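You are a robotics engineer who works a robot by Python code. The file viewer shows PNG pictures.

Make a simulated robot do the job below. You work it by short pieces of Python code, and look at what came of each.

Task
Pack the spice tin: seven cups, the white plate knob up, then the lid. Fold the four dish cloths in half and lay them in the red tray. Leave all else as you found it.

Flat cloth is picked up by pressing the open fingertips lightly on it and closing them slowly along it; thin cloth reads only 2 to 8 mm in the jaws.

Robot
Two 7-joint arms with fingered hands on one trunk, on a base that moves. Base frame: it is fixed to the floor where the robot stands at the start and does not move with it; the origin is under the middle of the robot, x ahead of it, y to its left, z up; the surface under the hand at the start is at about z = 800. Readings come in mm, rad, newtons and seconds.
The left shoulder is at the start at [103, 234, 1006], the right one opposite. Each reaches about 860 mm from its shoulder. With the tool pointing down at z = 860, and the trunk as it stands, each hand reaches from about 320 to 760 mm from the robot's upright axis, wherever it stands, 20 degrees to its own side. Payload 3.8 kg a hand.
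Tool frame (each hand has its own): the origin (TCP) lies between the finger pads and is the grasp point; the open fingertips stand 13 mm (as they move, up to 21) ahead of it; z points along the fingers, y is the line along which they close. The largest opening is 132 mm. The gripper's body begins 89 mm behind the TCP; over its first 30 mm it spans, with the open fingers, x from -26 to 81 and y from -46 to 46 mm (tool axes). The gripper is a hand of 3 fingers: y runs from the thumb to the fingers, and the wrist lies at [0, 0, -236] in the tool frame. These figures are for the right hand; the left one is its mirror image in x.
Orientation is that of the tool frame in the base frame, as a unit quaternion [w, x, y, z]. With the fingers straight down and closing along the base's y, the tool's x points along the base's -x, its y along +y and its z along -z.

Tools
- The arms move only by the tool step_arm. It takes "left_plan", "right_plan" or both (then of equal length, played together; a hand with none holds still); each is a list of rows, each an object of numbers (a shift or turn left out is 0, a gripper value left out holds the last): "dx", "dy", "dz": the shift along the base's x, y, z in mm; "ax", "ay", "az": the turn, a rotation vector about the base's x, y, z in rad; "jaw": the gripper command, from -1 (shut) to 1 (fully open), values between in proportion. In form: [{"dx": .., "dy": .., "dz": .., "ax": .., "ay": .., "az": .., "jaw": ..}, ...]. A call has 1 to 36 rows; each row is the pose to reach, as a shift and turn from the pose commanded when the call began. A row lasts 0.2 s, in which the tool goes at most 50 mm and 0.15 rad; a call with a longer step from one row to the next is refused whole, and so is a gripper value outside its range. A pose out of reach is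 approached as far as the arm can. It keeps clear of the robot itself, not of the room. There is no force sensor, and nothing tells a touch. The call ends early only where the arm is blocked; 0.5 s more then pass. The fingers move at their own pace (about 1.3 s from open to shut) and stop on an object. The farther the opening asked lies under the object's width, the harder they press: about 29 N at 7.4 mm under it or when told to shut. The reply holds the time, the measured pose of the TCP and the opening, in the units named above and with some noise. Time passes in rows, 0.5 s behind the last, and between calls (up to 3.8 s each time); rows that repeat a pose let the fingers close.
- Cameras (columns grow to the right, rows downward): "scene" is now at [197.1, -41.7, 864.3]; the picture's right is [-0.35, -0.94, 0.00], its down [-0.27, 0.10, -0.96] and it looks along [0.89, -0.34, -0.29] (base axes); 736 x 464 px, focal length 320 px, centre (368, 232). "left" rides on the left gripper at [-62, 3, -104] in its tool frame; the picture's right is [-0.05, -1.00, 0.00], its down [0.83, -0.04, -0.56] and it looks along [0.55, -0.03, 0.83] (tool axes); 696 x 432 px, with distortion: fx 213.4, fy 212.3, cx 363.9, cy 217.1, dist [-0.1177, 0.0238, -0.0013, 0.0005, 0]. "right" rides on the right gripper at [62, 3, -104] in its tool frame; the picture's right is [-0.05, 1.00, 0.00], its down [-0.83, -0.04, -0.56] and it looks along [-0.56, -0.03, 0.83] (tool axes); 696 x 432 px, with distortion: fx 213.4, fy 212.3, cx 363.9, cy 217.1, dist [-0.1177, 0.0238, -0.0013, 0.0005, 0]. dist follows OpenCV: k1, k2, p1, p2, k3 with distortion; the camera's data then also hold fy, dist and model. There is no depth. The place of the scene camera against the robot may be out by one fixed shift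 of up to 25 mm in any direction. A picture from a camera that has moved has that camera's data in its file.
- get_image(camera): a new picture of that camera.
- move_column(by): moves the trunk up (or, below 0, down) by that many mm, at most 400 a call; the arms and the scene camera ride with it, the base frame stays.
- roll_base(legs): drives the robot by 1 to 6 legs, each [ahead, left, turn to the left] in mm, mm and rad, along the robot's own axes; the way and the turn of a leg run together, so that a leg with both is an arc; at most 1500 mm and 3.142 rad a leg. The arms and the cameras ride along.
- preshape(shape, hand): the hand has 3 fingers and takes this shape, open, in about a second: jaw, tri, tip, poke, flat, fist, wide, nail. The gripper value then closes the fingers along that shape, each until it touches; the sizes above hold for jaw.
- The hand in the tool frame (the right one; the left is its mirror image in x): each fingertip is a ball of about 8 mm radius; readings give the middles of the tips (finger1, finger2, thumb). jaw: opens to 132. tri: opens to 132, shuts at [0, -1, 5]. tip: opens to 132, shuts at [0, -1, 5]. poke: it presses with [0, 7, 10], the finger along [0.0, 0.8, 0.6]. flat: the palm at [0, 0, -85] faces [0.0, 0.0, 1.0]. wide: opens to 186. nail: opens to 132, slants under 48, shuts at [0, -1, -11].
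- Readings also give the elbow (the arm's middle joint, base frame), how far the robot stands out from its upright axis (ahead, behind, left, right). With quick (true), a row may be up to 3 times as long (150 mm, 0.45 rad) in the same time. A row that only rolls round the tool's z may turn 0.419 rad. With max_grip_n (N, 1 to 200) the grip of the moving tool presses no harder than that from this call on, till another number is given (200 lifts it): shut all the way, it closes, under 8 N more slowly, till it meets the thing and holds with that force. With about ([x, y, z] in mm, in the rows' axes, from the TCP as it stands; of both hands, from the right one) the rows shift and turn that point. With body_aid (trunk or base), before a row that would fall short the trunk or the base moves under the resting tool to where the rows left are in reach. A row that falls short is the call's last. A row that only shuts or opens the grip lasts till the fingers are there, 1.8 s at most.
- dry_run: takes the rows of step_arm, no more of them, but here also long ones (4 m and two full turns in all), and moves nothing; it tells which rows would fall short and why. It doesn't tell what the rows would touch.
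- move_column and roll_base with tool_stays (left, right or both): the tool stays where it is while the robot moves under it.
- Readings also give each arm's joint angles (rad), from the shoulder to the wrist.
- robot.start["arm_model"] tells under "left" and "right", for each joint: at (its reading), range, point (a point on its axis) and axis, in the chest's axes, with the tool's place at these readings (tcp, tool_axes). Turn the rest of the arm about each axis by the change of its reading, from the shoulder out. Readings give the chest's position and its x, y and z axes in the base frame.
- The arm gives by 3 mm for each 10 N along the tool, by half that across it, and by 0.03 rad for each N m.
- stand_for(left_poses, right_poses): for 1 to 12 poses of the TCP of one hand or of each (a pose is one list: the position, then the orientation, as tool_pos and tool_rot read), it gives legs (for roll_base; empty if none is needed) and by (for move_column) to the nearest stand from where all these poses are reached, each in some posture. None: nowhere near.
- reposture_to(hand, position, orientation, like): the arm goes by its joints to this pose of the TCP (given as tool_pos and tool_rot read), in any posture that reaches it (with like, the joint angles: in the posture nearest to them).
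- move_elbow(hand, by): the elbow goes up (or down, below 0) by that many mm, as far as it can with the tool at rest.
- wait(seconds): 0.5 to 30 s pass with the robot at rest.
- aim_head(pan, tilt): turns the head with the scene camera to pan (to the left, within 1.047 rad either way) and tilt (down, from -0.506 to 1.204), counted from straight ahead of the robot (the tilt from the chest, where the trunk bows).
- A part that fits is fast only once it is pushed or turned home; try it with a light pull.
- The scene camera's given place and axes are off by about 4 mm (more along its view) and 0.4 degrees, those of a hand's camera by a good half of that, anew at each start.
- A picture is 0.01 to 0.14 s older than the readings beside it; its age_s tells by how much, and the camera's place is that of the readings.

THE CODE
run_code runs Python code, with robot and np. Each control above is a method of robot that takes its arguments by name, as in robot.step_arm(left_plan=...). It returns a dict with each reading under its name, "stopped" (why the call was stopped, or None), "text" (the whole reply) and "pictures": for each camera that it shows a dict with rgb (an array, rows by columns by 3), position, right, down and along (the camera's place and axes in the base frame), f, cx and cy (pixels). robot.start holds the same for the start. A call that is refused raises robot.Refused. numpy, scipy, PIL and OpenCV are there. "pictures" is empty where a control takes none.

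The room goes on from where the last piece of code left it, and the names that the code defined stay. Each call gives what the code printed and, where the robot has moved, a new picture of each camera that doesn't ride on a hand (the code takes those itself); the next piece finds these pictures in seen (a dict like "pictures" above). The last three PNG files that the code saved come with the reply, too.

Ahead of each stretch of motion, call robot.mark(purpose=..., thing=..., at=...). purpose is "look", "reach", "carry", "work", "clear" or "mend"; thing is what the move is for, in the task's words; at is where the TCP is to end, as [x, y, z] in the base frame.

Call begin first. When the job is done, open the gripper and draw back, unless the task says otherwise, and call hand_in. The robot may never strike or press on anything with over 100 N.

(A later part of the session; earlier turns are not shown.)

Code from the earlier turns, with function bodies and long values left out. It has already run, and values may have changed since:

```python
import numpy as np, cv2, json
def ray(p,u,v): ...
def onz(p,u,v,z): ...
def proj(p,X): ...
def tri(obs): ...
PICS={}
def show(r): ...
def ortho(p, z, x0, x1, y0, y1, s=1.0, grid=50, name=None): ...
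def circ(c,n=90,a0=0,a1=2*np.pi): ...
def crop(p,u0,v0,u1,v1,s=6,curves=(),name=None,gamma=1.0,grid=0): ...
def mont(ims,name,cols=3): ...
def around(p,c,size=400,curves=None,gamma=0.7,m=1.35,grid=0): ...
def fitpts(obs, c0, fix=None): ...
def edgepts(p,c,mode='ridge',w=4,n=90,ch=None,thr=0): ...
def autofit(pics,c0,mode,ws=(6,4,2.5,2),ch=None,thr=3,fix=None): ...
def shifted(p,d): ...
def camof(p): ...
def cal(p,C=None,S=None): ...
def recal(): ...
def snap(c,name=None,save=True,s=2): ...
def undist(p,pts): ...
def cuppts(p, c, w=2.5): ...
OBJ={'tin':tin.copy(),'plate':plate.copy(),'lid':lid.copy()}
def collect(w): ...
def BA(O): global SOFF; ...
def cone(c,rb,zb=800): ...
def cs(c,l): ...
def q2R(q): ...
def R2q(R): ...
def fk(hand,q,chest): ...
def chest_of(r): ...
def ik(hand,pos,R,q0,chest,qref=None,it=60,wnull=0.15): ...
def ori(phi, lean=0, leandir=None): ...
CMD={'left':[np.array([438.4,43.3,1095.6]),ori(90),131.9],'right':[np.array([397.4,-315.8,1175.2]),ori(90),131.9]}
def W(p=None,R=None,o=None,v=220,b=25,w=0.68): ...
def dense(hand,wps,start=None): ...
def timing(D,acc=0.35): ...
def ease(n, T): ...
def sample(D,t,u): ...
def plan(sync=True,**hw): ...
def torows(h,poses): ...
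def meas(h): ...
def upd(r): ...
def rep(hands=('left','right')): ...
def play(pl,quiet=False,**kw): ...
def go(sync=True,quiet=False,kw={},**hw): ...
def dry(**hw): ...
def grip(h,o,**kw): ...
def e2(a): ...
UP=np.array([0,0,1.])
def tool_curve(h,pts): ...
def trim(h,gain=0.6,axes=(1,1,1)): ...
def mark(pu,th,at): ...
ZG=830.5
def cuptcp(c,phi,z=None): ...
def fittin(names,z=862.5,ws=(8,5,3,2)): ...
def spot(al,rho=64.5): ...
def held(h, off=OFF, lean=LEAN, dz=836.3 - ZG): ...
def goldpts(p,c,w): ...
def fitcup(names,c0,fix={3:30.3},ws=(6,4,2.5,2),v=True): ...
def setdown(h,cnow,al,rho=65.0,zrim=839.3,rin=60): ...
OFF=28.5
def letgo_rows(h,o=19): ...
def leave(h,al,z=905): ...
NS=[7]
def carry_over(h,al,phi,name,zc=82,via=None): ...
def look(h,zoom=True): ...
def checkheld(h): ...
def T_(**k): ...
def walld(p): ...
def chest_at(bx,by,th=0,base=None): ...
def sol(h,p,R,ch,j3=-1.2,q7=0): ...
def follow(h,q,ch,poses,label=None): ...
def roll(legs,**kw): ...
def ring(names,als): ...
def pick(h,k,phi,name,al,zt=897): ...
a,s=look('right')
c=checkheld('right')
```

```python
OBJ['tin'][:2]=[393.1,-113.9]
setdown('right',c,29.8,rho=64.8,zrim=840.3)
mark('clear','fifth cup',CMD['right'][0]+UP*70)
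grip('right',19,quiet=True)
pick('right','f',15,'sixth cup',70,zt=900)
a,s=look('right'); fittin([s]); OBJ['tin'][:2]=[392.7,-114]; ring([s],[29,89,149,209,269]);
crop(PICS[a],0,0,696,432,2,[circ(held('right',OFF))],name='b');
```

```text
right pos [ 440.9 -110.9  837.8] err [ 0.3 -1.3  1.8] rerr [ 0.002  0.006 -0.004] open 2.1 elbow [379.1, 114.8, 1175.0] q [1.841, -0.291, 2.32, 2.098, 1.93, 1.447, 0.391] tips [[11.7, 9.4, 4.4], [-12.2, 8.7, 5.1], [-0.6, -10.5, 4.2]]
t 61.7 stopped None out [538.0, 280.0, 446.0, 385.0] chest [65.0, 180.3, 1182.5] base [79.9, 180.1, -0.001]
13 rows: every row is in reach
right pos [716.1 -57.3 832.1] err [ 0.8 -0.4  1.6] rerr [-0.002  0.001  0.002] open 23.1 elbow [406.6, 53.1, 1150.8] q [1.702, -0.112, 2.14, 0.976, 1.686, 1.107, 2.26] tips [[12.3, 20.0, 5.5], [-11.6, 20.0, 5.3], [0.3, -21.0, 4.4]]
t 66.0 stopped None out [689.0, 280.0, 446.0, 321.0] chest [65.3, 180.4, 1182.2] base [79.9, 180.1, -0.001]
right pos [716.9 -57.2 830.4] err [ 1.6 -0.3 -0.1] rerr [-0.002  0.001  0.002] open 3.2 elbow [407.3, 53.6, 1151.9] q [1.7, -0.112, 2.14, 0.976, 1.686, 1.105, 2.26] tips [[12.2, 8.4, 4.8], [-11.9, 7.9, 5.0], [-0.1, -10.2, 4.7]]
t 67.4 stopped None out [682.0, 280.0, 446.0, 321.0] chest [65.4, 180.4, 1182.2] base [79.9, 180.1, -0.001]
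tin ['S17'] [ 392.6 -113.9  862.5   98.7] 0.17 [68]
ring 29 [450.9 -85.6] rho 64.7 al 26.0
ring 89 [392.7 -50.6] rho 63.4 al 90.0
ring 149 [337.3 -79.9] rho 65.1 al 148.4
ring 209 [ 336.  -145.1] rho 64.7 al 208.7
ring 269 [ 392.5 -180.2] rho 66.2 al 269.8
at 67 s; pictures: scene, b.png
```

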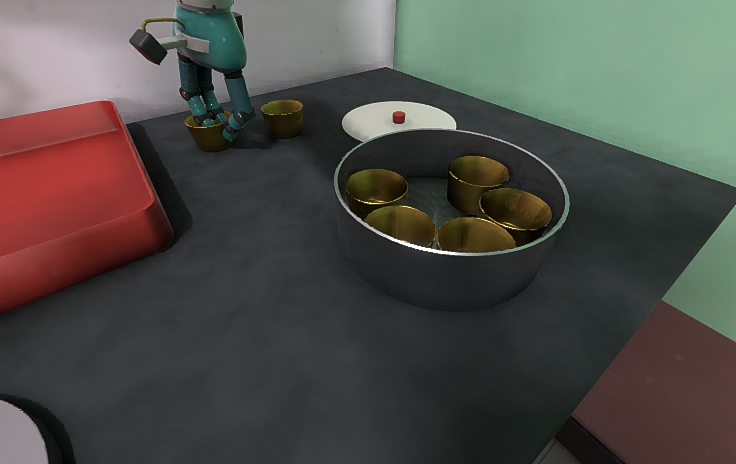

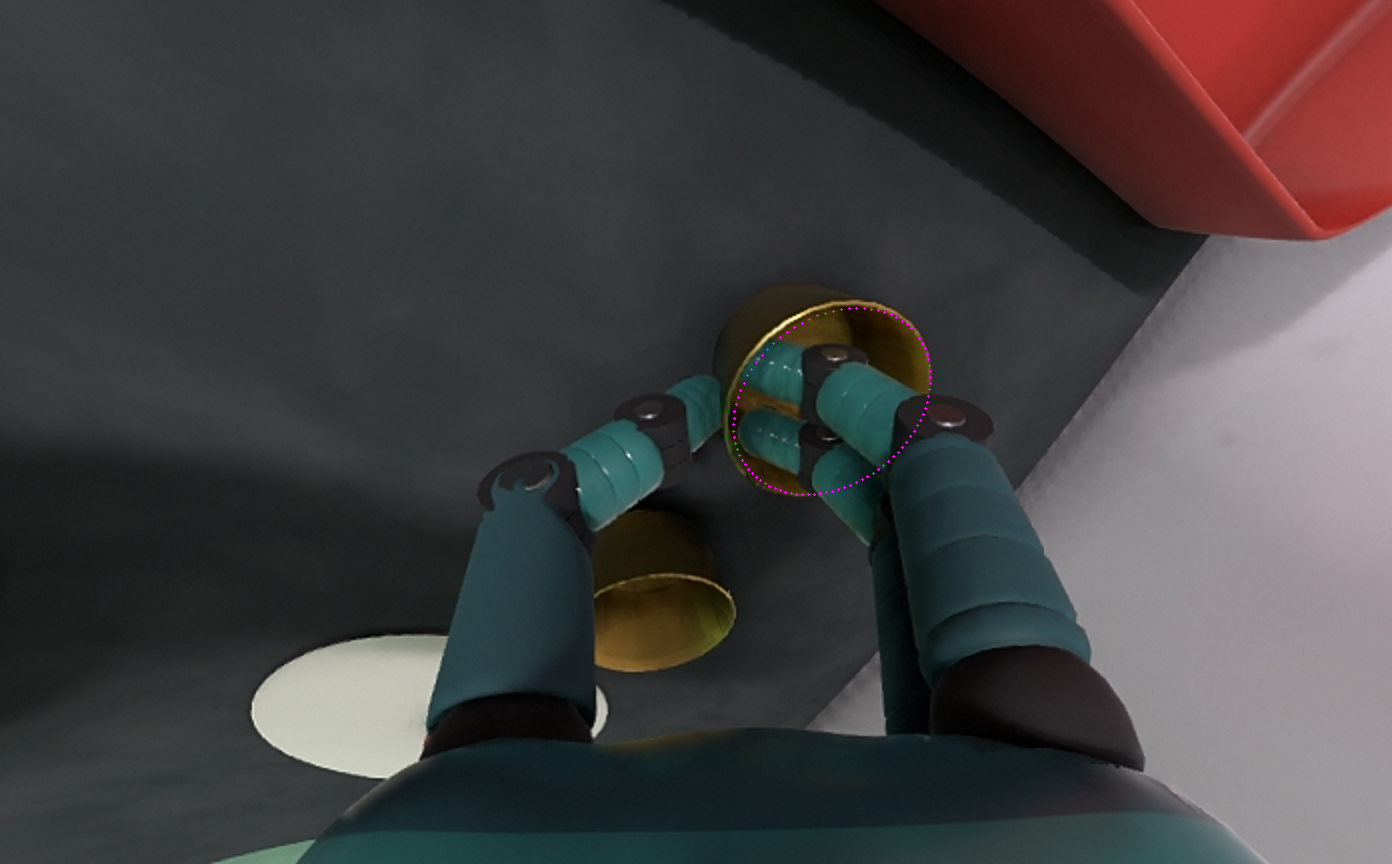

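```python
carry_over('right',328,-24,'sixth cup'); c=checkheld('right')
n=NS[0]; ring(['R%d'%n],[27,89]); ring(['S%d'%n],[27,269]); ring(['R%d'%n,'S%d'%n],[27]);
crop(PICS['R%d'%n],200,0,600,360,3,[circ(np.r_[spot(a_,64.7)[:2],839.5,30.7]) for a_ in(26,89,269.8)]+[circ(OBJ['tin'])],name='b',gamma=.7);
```

```text
11 rows: every row is in reach
right pos [ 414.5 -135.9  914.6] err [-1.4 -2.8  2.1] rerr [0.001 0.002 0.002] open 2.8 elbow [339.0, 166.2, 1240.0] q [2.155, -0.407, 2.41, 2.416, 1.951, 1.182, 1.913] tips [[12.2, 8.4, 4.8], [-11.9, 7.9, 5.0], [-0.1, -10.2, 4.7]]
t 70.2 stopped None out [538.0, 280.0, 446.0, 351.0] chest [64.5, 180.4, 1181.5] base [79.9, 180.1, -0.001]
cup ['R18', 'S18'] [ 439.2 -145.3  919.    30.8] d [-1.3  2.1 -1.4  0. ] 0.29 [33, 17]
tin ['R18'] [ 394.2 -114.9  862.5   98.9] 0.2 [47]
tin ['S18'] [ 392.8 -113.9  862.5   98.8] 0.17 [69]
cup ['R18'] [ 439.2 -145.4  919.    30.8] d [-0.  -0.1  0.   0. ] 0.21 [33]
rho 56.1 al -33.9
ring 27 [450.9 -86.2] rho 64.5 al 25.6
ring 89 [393.6 -51.9] rho 62.1 al 89.2
ring 27 [450.9 -85.3] rho 64.9 al 26.2
ring 269 [ 392.6 -180.4] rho 66.4 al 269.9
ring 27 [451.  -85.8] rho 64.8 al 25.8
at 70 s; pictures: scene, a.png, b.png
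```

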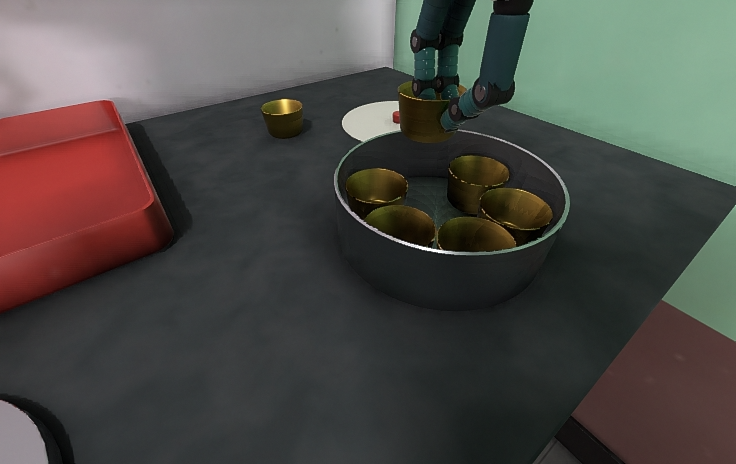

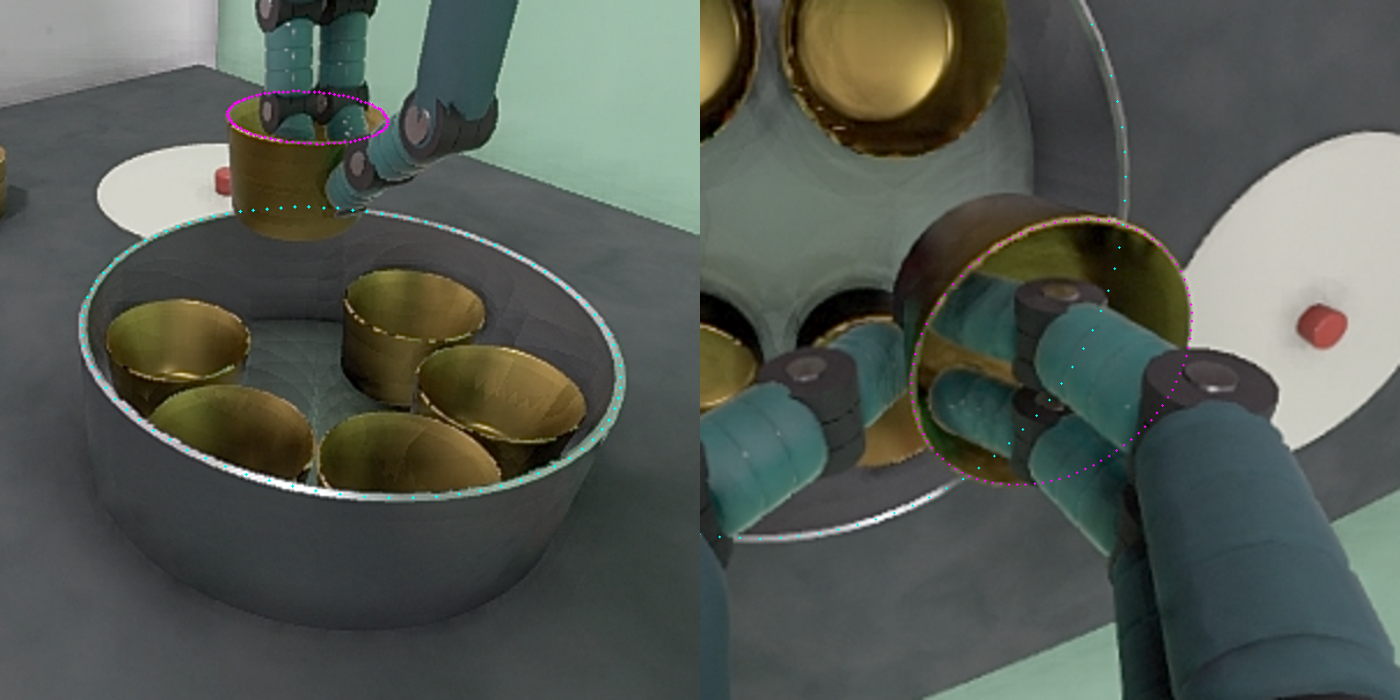

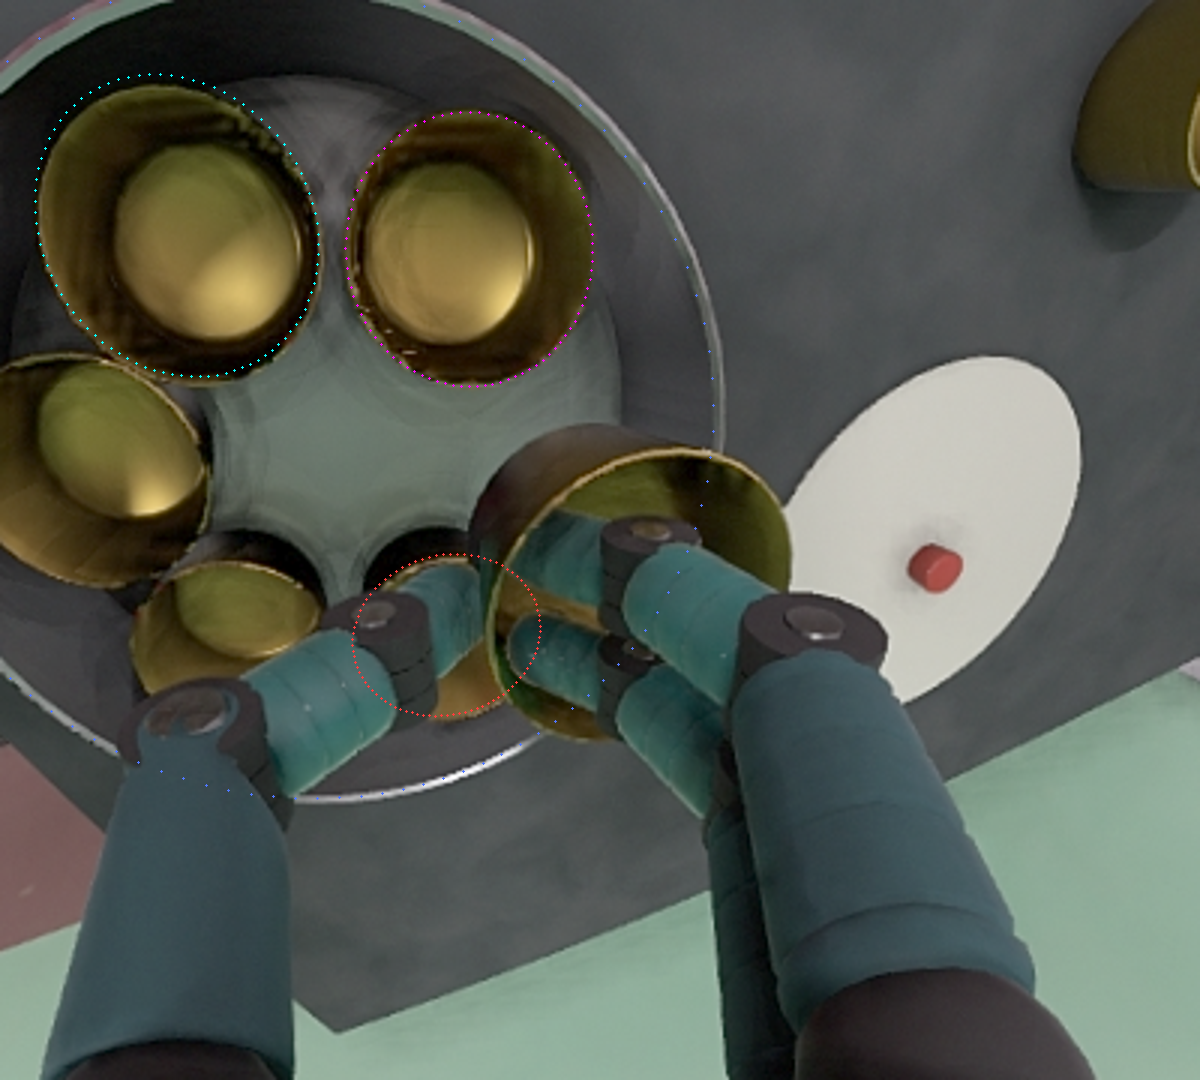

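```python
OBJ['tin'][:2]=[393.5,-114.4]
p0=CMD['right'][0].copy(); cn=np.array(c[:3])
def tp(al,r,z): s=spot(al,r); return p0+np.array([s[0],s[1],z])-cn
w=[W(tp(328.3,61,864),v=130,b=10),W(tp(328.3,65,851),v=70,b=4),W(tp(328.3,65,840.8),v=40)]
dry(right=w); go(right=w)
a,s=look('right'); OBJ['tin'][:2]=[392.7,-114]; t=fittin([s]); ring([s],[27,89,149,209,269]);
hc=held('right',OFF); c=fitcup([a,s],hc,fix={3:30.8})
mont([around(PICS[s],t,700,[circ(c),circ(t)],m=1.3),around(PICS[a],c,700,[circ(c),circ(t)],m=2.5)],'a',2)
```

```text
6 rows: every row is in reach
right pos [ 426.4 -136.9  835.2] err [ 1.  -0.5  0.9] rerr [-0.001  0.004  0.004] open 2.8 elbow [350.1, 155.0, 1190.3] q [1.969, -0.412, 2.498, 2.29, 2.171, 1.098, 1.888] tips [[12.2, 8.4, 4.8], [-11.9, 7.9, 5.0], [-0.1, -10.2, 4.7]]
t 71.8 stopped None out [538.0, 280.0, 446.0, 353.0] chest [64.1, 180.4, 1181.5] base [79.9, 180.1, -0.001]
tin ['S19'] [ 392.7 -113.9  862.5   98.7] 0.16 [63]
ring 27 [450.7 -84.5] rho 65.1 al 27.0
ring 89 [392.7 -50.8] rho 63.2 al 90.0
ring 149 [337.7 -79.7] rho 64.9 al 148.1
ring 209 [ 336.  -144.7] rho 64.5 al 208.5
ring 269 [ 393.8 -179. ] rho 65.0 al 270.9
cup ['R19', 'S19'] [ 450.  -146.7  839.    30.8] d [-2.5  1.6 -2.   0.6] 0.38 [18, 20]
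at 72 s; pictures: scene, a.png
```

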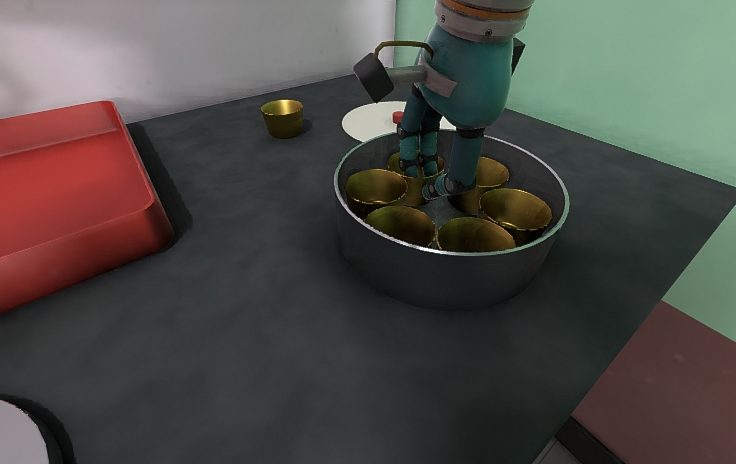

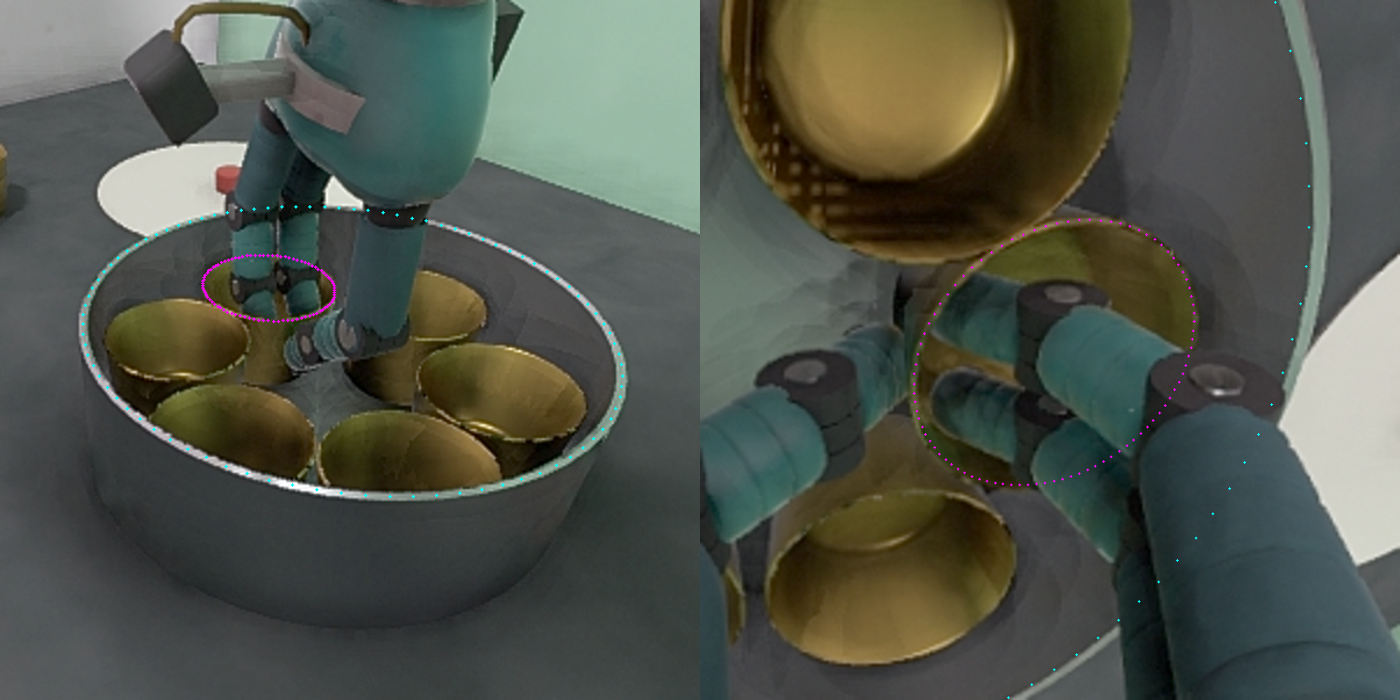

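```python
mark('clear','sixth cup',CMD['right'][0]+UP*70)
grip('right',17,quiet=True)
g=np.r_[OBJ['e'][:2],833.5]-28.2*e2(30); Rg=ori(30,10)
mark('reach','seventh cup',g)
w=leave('right',-24)+[W(np.r_[g[:2],900],Rg,24,v=230,b=30),W(g+UP*15,v=150,b=0),W(g,v=80)]
dry(right=w); go(right=w)
a,s=look('right'); fittin([s]); rg=ring([s],[27,89,149,209,269,329]);
fitcup([a],OBJ['e'],fix={3:30.7})
crop(PICS[a],200,100,560,360,3,[circ(OBJ['e'])],name='b');
```

```text
13 rows: every row is in reach
right pos [ 680.  -161.1  834.8] err [ 1.  -1.4  1.3] rerr [-0.001  0.    -0.007] open 23.9 elbow [421.0, 2.2, 1157.9] q [1.677, 0.058, 2.166, 1.047, 1.676, 1.211, 1.777] tips [[11.8, 19.3, 6.5], [-11.6, 20.1, 5.1], [0.4, -21.2, 3.9]]
t 76.0 stopped None out [654.0, 280.0, 446.0, 414.0] chest [64.1, 180.4, 1181.5] base [79.9, 180.1, -0.001]
tin ['S20'] [ 392.7 -113.9  862.5   98.8] 0.19 [69]
ring 27 [451.  -84.2] rho 65.4 al 27.1
ring 89 [392.4 -50.5] rho 63.5 al 90.2
ring 149 [337.5 -79.9] rho 64.9 al 148.3
ring 209 [ 335.9 -145.1] rho 64.7 al 208.7
ring 269 [ 393. -180.] rho 66.0 al 270.3
ring 329 [ 449.2 -146.1] rho 65.0 al 330.4
cup ['R20'] [ 703.8 -145.3  836.8   30.7] d [0.4 0.3 0.6 0.5] 0.12 [36]
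at 76 s; pictures: scene, b.png
```

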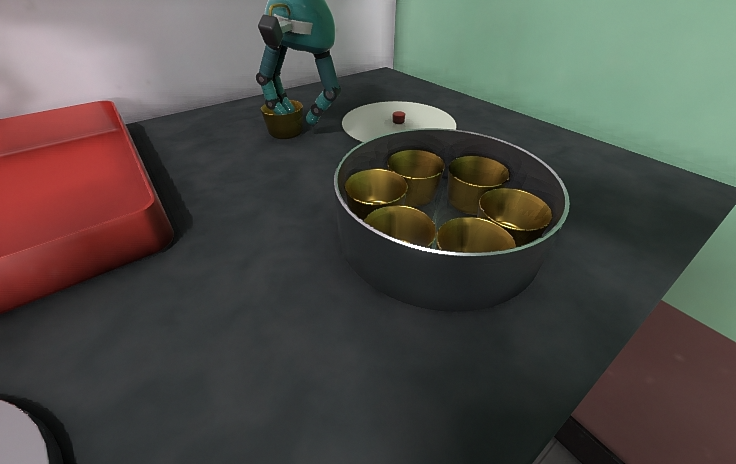

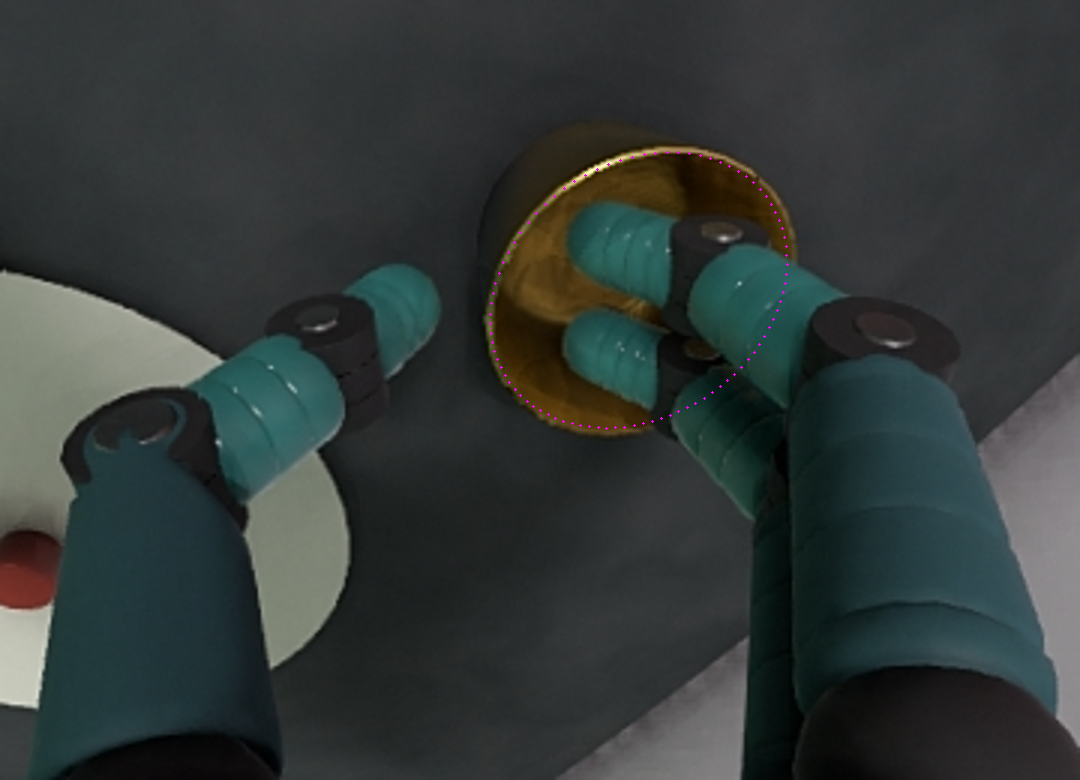

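```python
grip('right',0,max_grip_n=12)
hole=np.array([393.2,-114.2,0])
p0=CMD['right'][0].copy(); over=hole+UP*895-28.2*e2(59.5)
mark('carry','seventh cup',np.r_[over[:2],852])
w=[W(np.r_[p0[:2],915],v=150,b=30),W(over+UP*20,ori(59.5,10),v=210,b=15),W(over,v=100)]
dry(right=w); go(right=w)
ZG_=ZG
a,s=look('right'); hc=held('right',28.2,dz=2); hc[3]=30.8
c=fitcup([a,s],hc,fix={3:30.8}); t=fittin([a]); t2=fittin([s])
mont([around(PICS[s],t2,700,[circ(c),circ(t2),circ([c[0],c[1],c[2]-37.5,26])],m=1.3),around(PICS[a],c,700,[circ(c),circ(t),circ([c[0],c[1],c[2]-37.5,26])],m=2.5)],'a',2)
```

```text
right pos [ 679.9 -161.4  834.3] err [ 0.9 -1.7  0.8] rerr [-0.001  0.    -0.007] open 2.8 elbow [420.7, -1.1, 1155.6] q [1.676, 0.058, 2.166, 1.047, 1.676, 1.211, 1.777] tips [[12.1, 8.3, 4.4], [-12.3, 8.2, 5.4], [0.0, -10.6, 3.9]]
t 77.4 stopped None out [647.0, 280.0, 446.0, 414.0] chest [64.2, 180.3, 1181.4] base [79.9, 180.1, -0.001]
12 rows: every row is in reach
right pos [ 379.3 -137.6  895.6] err [0.4 0.9 0.6] rerr [-0.001  0.005 -0.006] open 2.8 elbow [382.1, 111.9, 1212.4] q [1.958, -0.244, 2.29, 2.368, 1.833, 1.464, 0.342] tips [[12.1, 8.3, 4.4], [-12.3, 8.2, 5.4], [0.0, -9.5, 4.5]]
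t 80.2 stopped None out [538.0, 280.0, 446.0, 400.0] chest [63.6, 180.3, 1181.9] base [79.9, 180.1, -0.001]
cup ['R21', 'S21'] [ 392.2 -113.   895.3   30.8] d [-1.6  0.4 -2.3  0. ] 0.47 [32, 27]
tin ['R21'] [ 394.6 -114.1  862.5   98.9] 0.28 [63]
tin ['S21'] [ 392.5 -113.7  862.5   98.6] 0.24 [65]
at 80 s; pictures: scene, a.png
```

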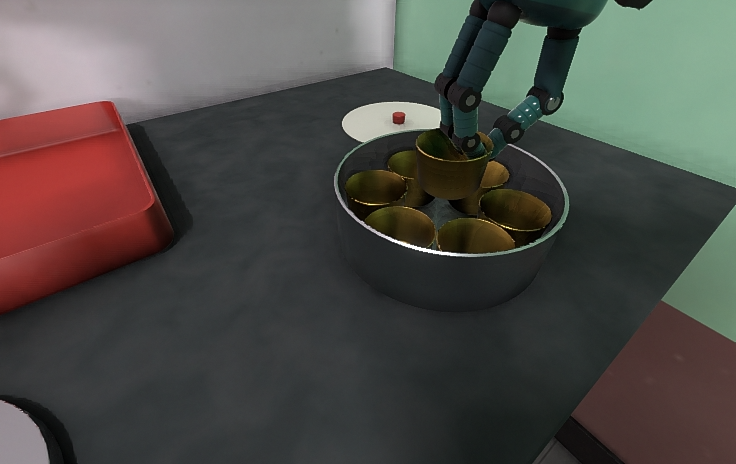

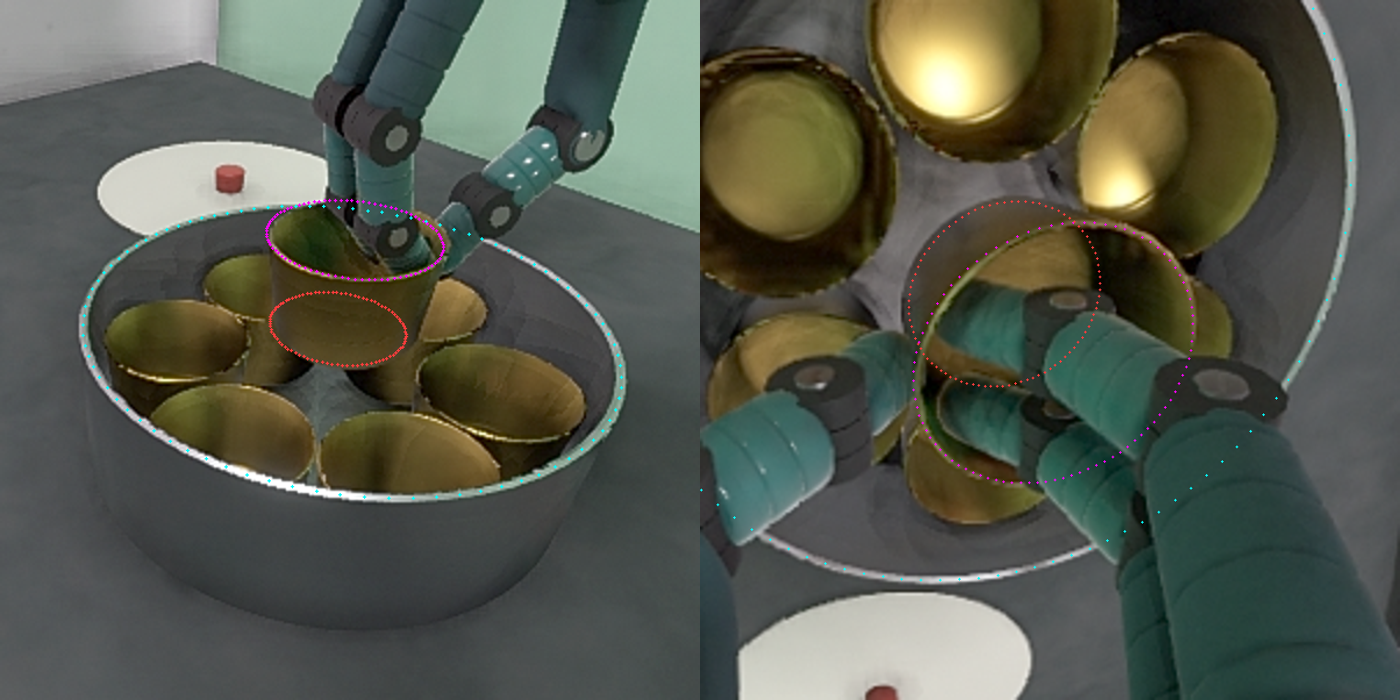

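```python
p0=CMD['right'][0].copy()
go(right=[W(p0+[1.4,-1.2,-22],v=90,b=0),W(p0+[1.4,-1.2,-41.5],v=50)])
a,s=look('right'); I1=around(PICS[s],OBJ['tin'],700,[],m=1.3)
mark('clear','seventh cup',CMD['right'][0]+UP*50)
p,R,_=CMD['right']; play({'right':[(p,R,8),(p,R,14),(p,R,17)]},quiet=True)
a,s=look('right'); I2=around(PICS[s],OBJ['tin'],700,[],m=1.3)
mont([I1,I2],'a',2); crop(PICS[a],200,60,560,360,3,name='b',gamma=.7);
```

```text
right pos [ 379.2 -139.4  852.7] err [-1.1  0.3 -0.8] rerr [-0.001  0.005 -0.006] open 2.8 elbow [384.0, 107.9, 1182.6] q [1.866, -0.25, 2.347, 2.314, 1.95, 1.431, 0.337] tips [[12.1, 8.3, 4.4], [-12.3, 8.2, 5.4], [0.0, -9.5, 4.5]]
t 81.6 stopped None out [538.0, 280.0, 446.0, 402.0] chest [63.6, 180.3, 1181.9] base [79.9, 180.1, -0.001]
at 83 s; pictures: scene, a.png, b.png
```

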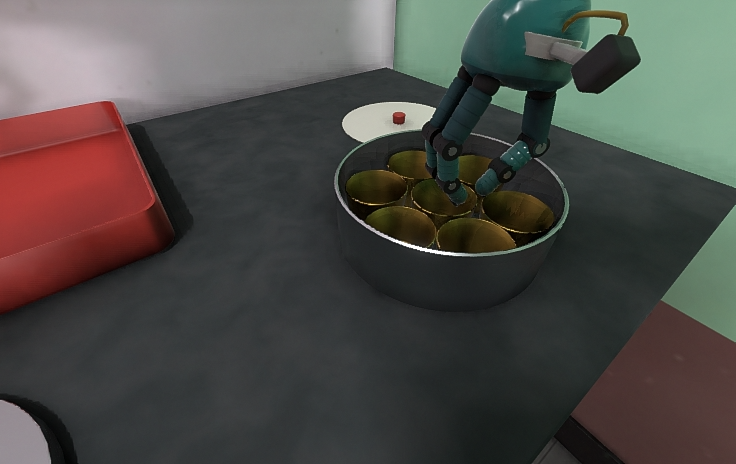

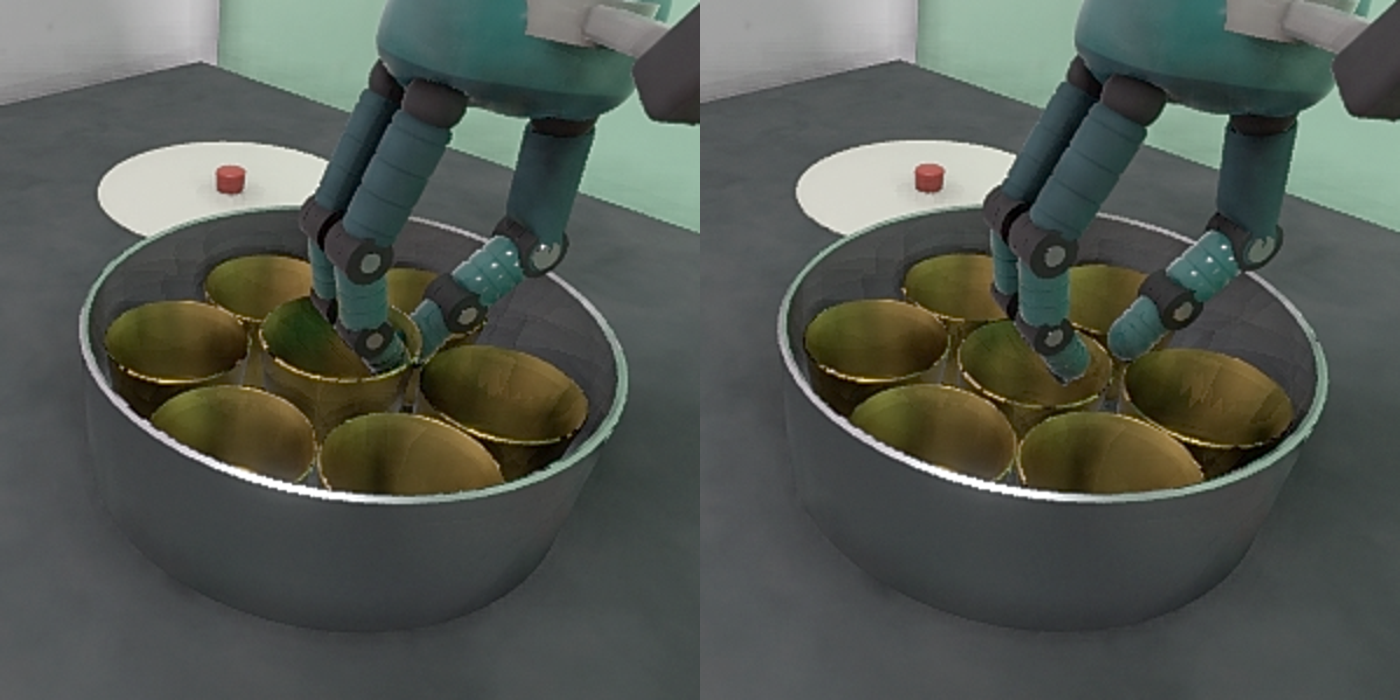

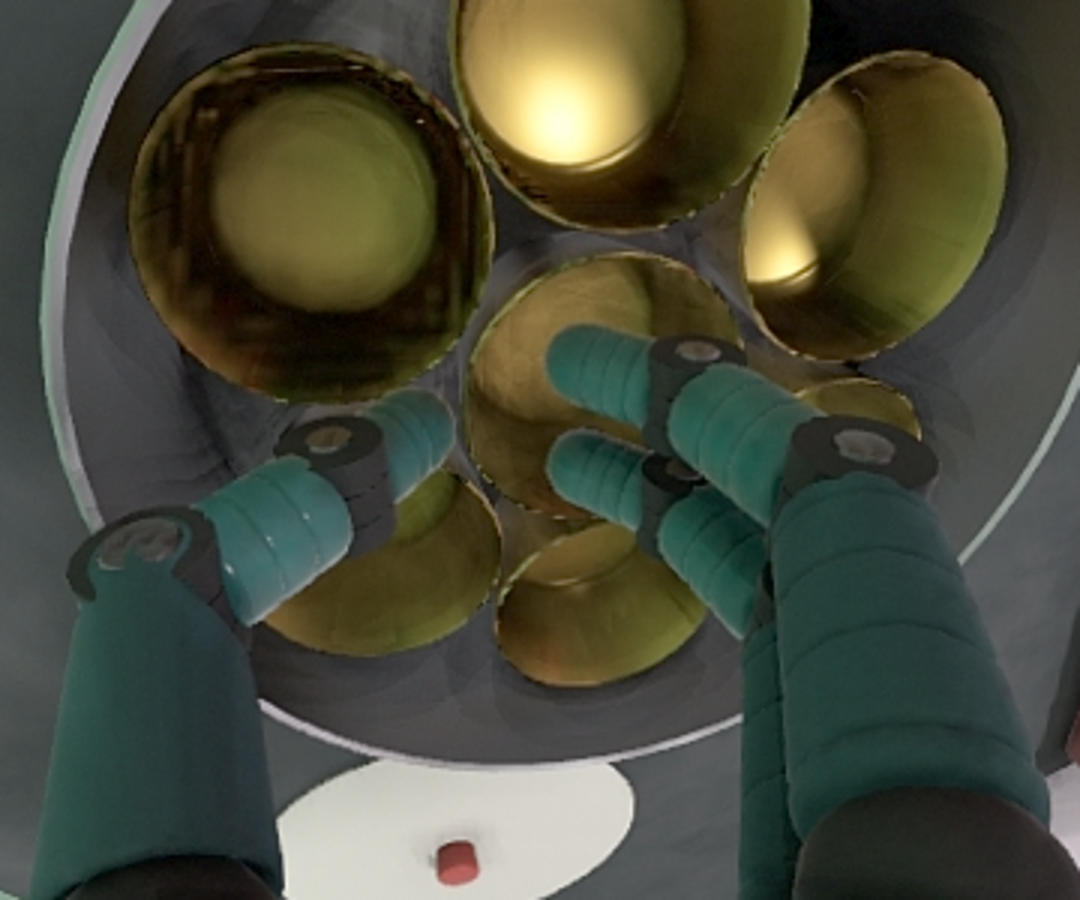

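```python
p0=CMD['right'][0].copy(); kn=np.array([598.2,-297.2,0])
g=kn-1.8*e2(70)+UP*812
mark('reach','white plate knob',g)
w=[W(np.r_[p0[:2],900],v=170,b=25),W(np.r_[g[:2]-[25,-22],895],ori(70),38,v=230,b=30),W(g+UP*32,v=150)]
dry(right=w); go(right=w)
a,s=look('right'); 
pl,e,n=autofit([PICS[a],PICS[s]],OBJ['plate'],'in',ws=(5,3,2),thr=25); print(pl,e,n)
print(autofit([PICS[a]],OBJ['plate'],'in',ws=(5,3,2),thr=25,fix={3:94.3}))
print(autofit([PICS[a]],[598.5,-297.3,811.3,10],'in',ws=(5,3,2),thr=10,ch=[1,-.5,-.5],fix={2:811.3}))
ring([s],[27,89,149,209,269,329]); fitcup([s],[393,-114,839.5,30.7],fix={3:30.7},ws=(3,2)); fittin([s])
crop(PICS[a],200,60,560,360,3,cs(pl,[(811.3,10),(799,10),(pl[2],pl[3])]),name='b');
```

```text
10 rows: every row is in reach
right pos [ 597.7 -298.3  846.3] err [0.1 0.6 2.3] rerr [ 0.     0.    -0.001] open 36.4 elbow [429.4, -63.9, 1152.4] q [1.593, 0.232, 2.061, 1.1, 1.593, 1.339, 0.876] tips [[12.1, 25.9, 6.1], [-12.4, 26.7, 4.9], [-0.3, -27.4, 5.5]]
t 85.8 stopped None out [567.0, 280.0, 446.0, 545.0] chest [64.7, 178.5, 1181.4] base [79.9, 180.1, -0.001]
[ 597.048  -296.164   798.7179   95.1818] 0.7041053141272052 [75, 63]
(array([ 596.6545, -295.7841,  800.6272,   94.3   ]), np.float64(0.09970265909765647), [75])
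(array([ 597.2636, -295.8075,  811.3   ,   10.8107]), np.float64(0.15564544636889732), [89])
ring 27 [451.  -84.7] rho 65.2 al 26.7
ring 89 [392.9 -50.6] rho 63.4 al 89.8
ring 149 [337.4 -80.6] rho 64.6 al 148.9
ring 209 [ 333.  -143.3] rho 66.5 al 206.1
ring 269 [ 395.7 -182.9] rho 69.0 al 272.5
ring 329 [ 450. -146.] rho 65.6 al 330.8
cup ['S24'] [ 396.  -122.   835.4   30.7] d [ 3.  -8.  -4.1 -0. ] 0.29 [39]
tin ['S24'] [ 392.8 -114.2  862.5   98.7] 0.18 [69]
at 86 s; pictures: scene, b.png
```

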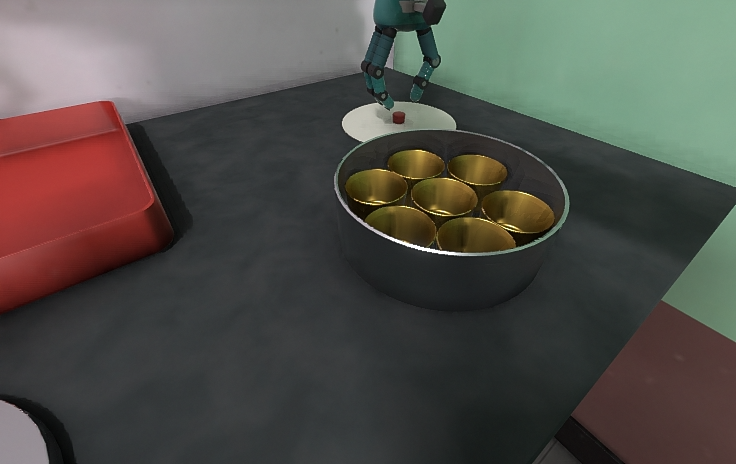

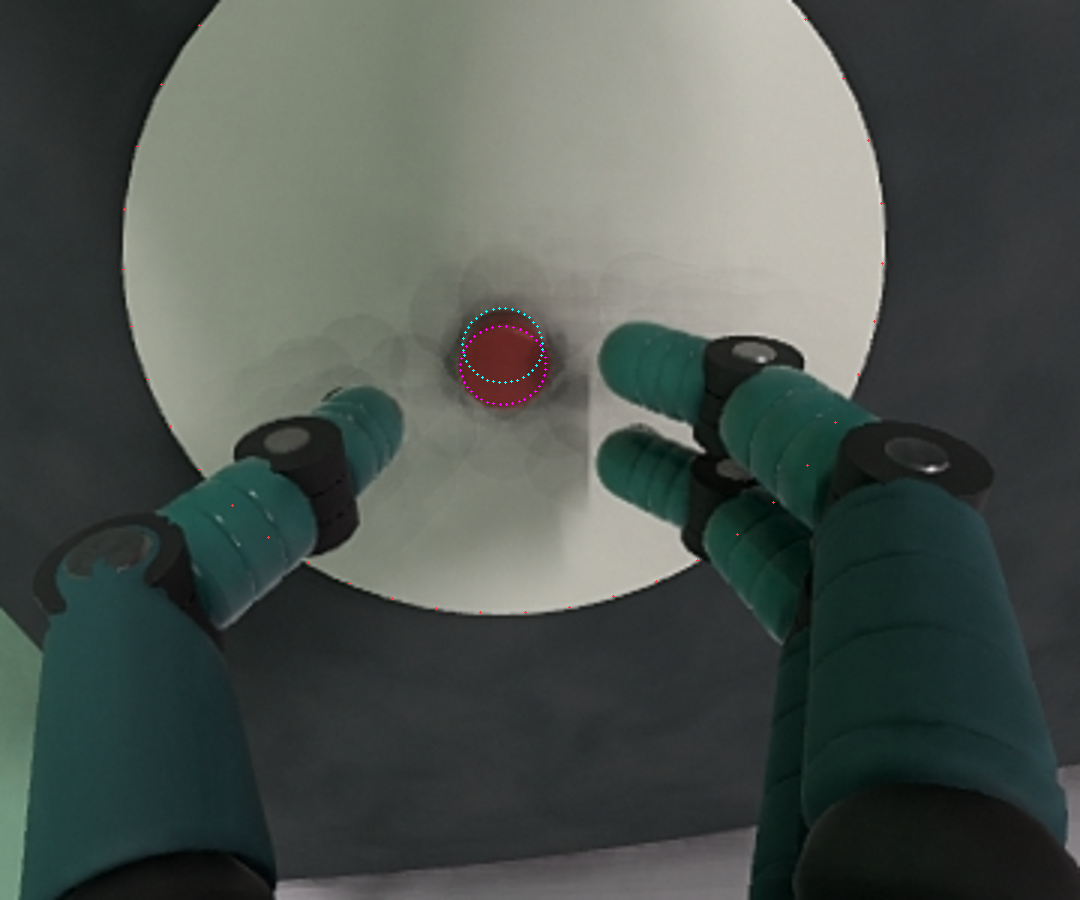

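```python
rg=[fitcup([s],np.r_[spot(a_,65.5)[:2],838.7,30.7],fix={2:838.7,3:30.7},ws=(4,2.5,2),v=False) for a_ in(27,89,149,207,272,330)]+[fitcup([s],[393,-117,838.7,30.7],fix={2:838.7,3:30.7},ws=(4,2.5,2),v=False)]
around(PICS[s],OBJ['tin'],1200,[circ(k,40) for k in rg],m=1.05).save('a.png')
g=np.array([597.2,-296,812.3])-1.8*e2(70)
go(right=[W(g+UP*8,v=90,b=0),W(g,v=40)])
grip('right',0,max_grip_n=18)
a,s=look('right'); crop(PICS[a],240,110,500,310,4,name='b');
```

```text
right pos [ 596.9 -297.6  816.4] err [0.3 0.1 4.1] rerr [-0.002 -0.002 -0.001] open 37.6 elbow [424.3, -67.1, 1132.2] q [1.543, 0.232, 2.079, 1.059, 1.621, 1.297, 0.892] tips [[11.8, 27.0, 4.6], [-12.4, 26.7, 4.9], [-1.1, -27.8, 4.1]]
t 87.1 stopped None out [566.0, 280.0, 447.0, 544.0] chest [64.0, 179.0, 1181.5] base [79.9, 180.1, -0.001]
right pos [ 596.8 -300.   816.7] err [ 0.2 -2.3  4.4] rerr [-0.006 -0.001 -0.001] open 24.9 elbow [424.3, -67.1, 1132.2] q [1.543, 0.23, 2.075, 1.063, 1.618, 1.295, 0.892] tips [[11.4, 19.6, 5.8], [-12.1, 20.2, 5.4], [0.3, -21.7, 4.4]]
t 87.8 stopped None out [566.0, 280.0, 446.0, 542.0] chest [64.1, 178.7, 1181.4] base [79.9, 180.1, -0.001]
at 88 s; pictures: scene, a.png, b.png
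```

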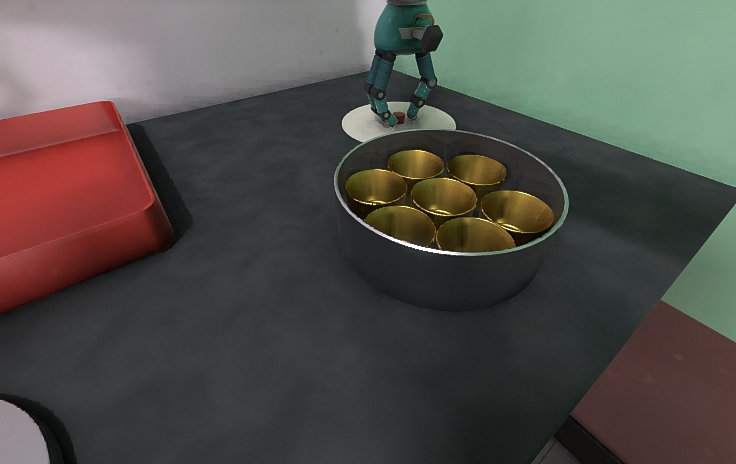

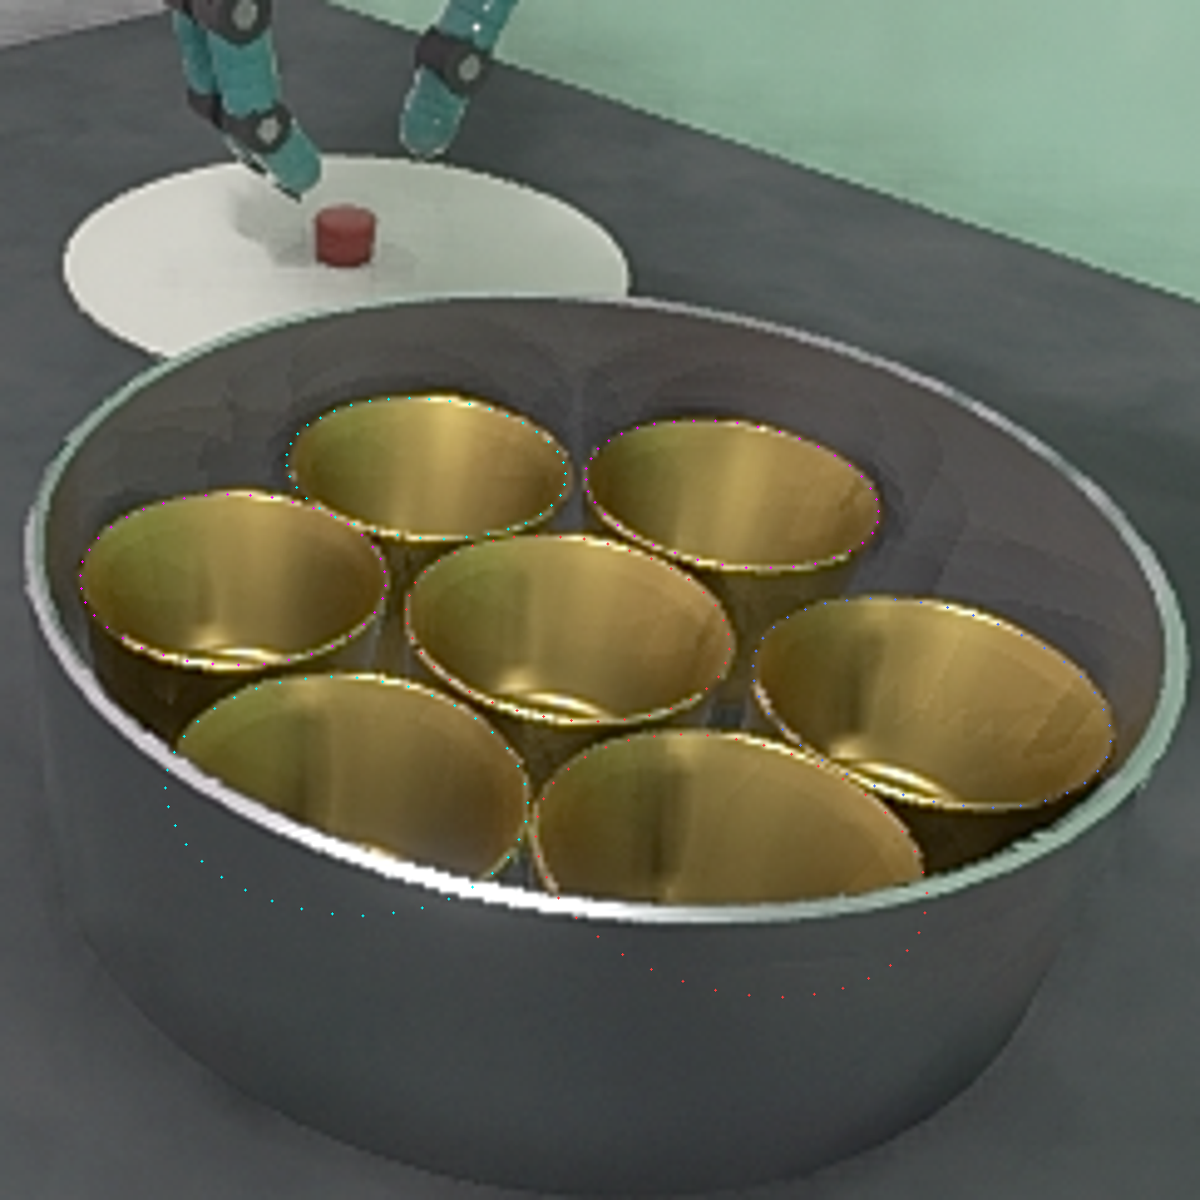

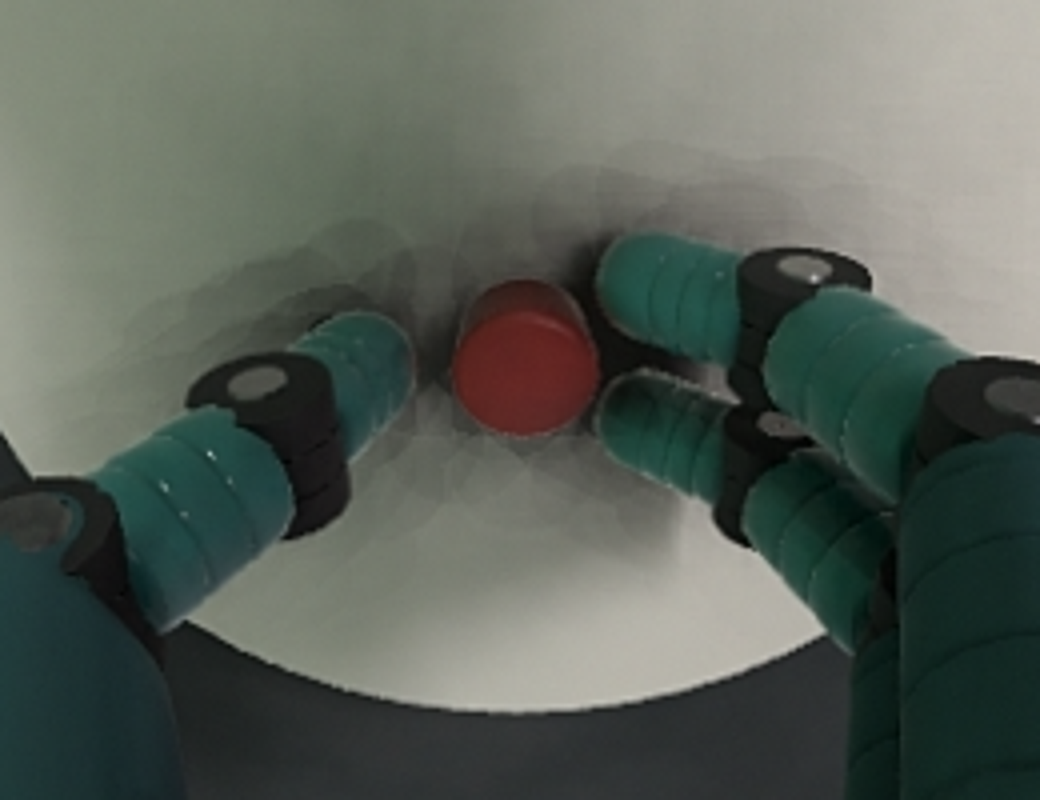

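```python
p,R,_=CMD['right']
play({'right':[(p+UP*2,R,0),(p+UP*3.3,R,0),(p+UP*3.3,R,0)]})
a,s=look('right'); crop(PICS[a],240,110,500,310,4,name='b'); crop(PICS[s],350,60,460,150,8,name='a');
```

```text
right pos [ 596.8 -297.2  816.3] err [0.2 0.5 0.7] rerr [-0.002  0.     0.001] open 13.7 elbow [425.3, -66.3, 1132.1] q [1.545, 0.229, 2.077, 1.066, 1.62, 1.297, 0.888] tips [[11.7, 12.4, 3.9], [-12.2, 13.7, 5.1], [0.0, -14.6, 4.9]]
t 88.9 stopped None out [566.0, 280.0, 446.0, 537.0] chest [63.4, 179.7, 1182.5] base [79.9, 180.1, -0.001]
at 89 s; pictures: scene, b.png, a.png
```

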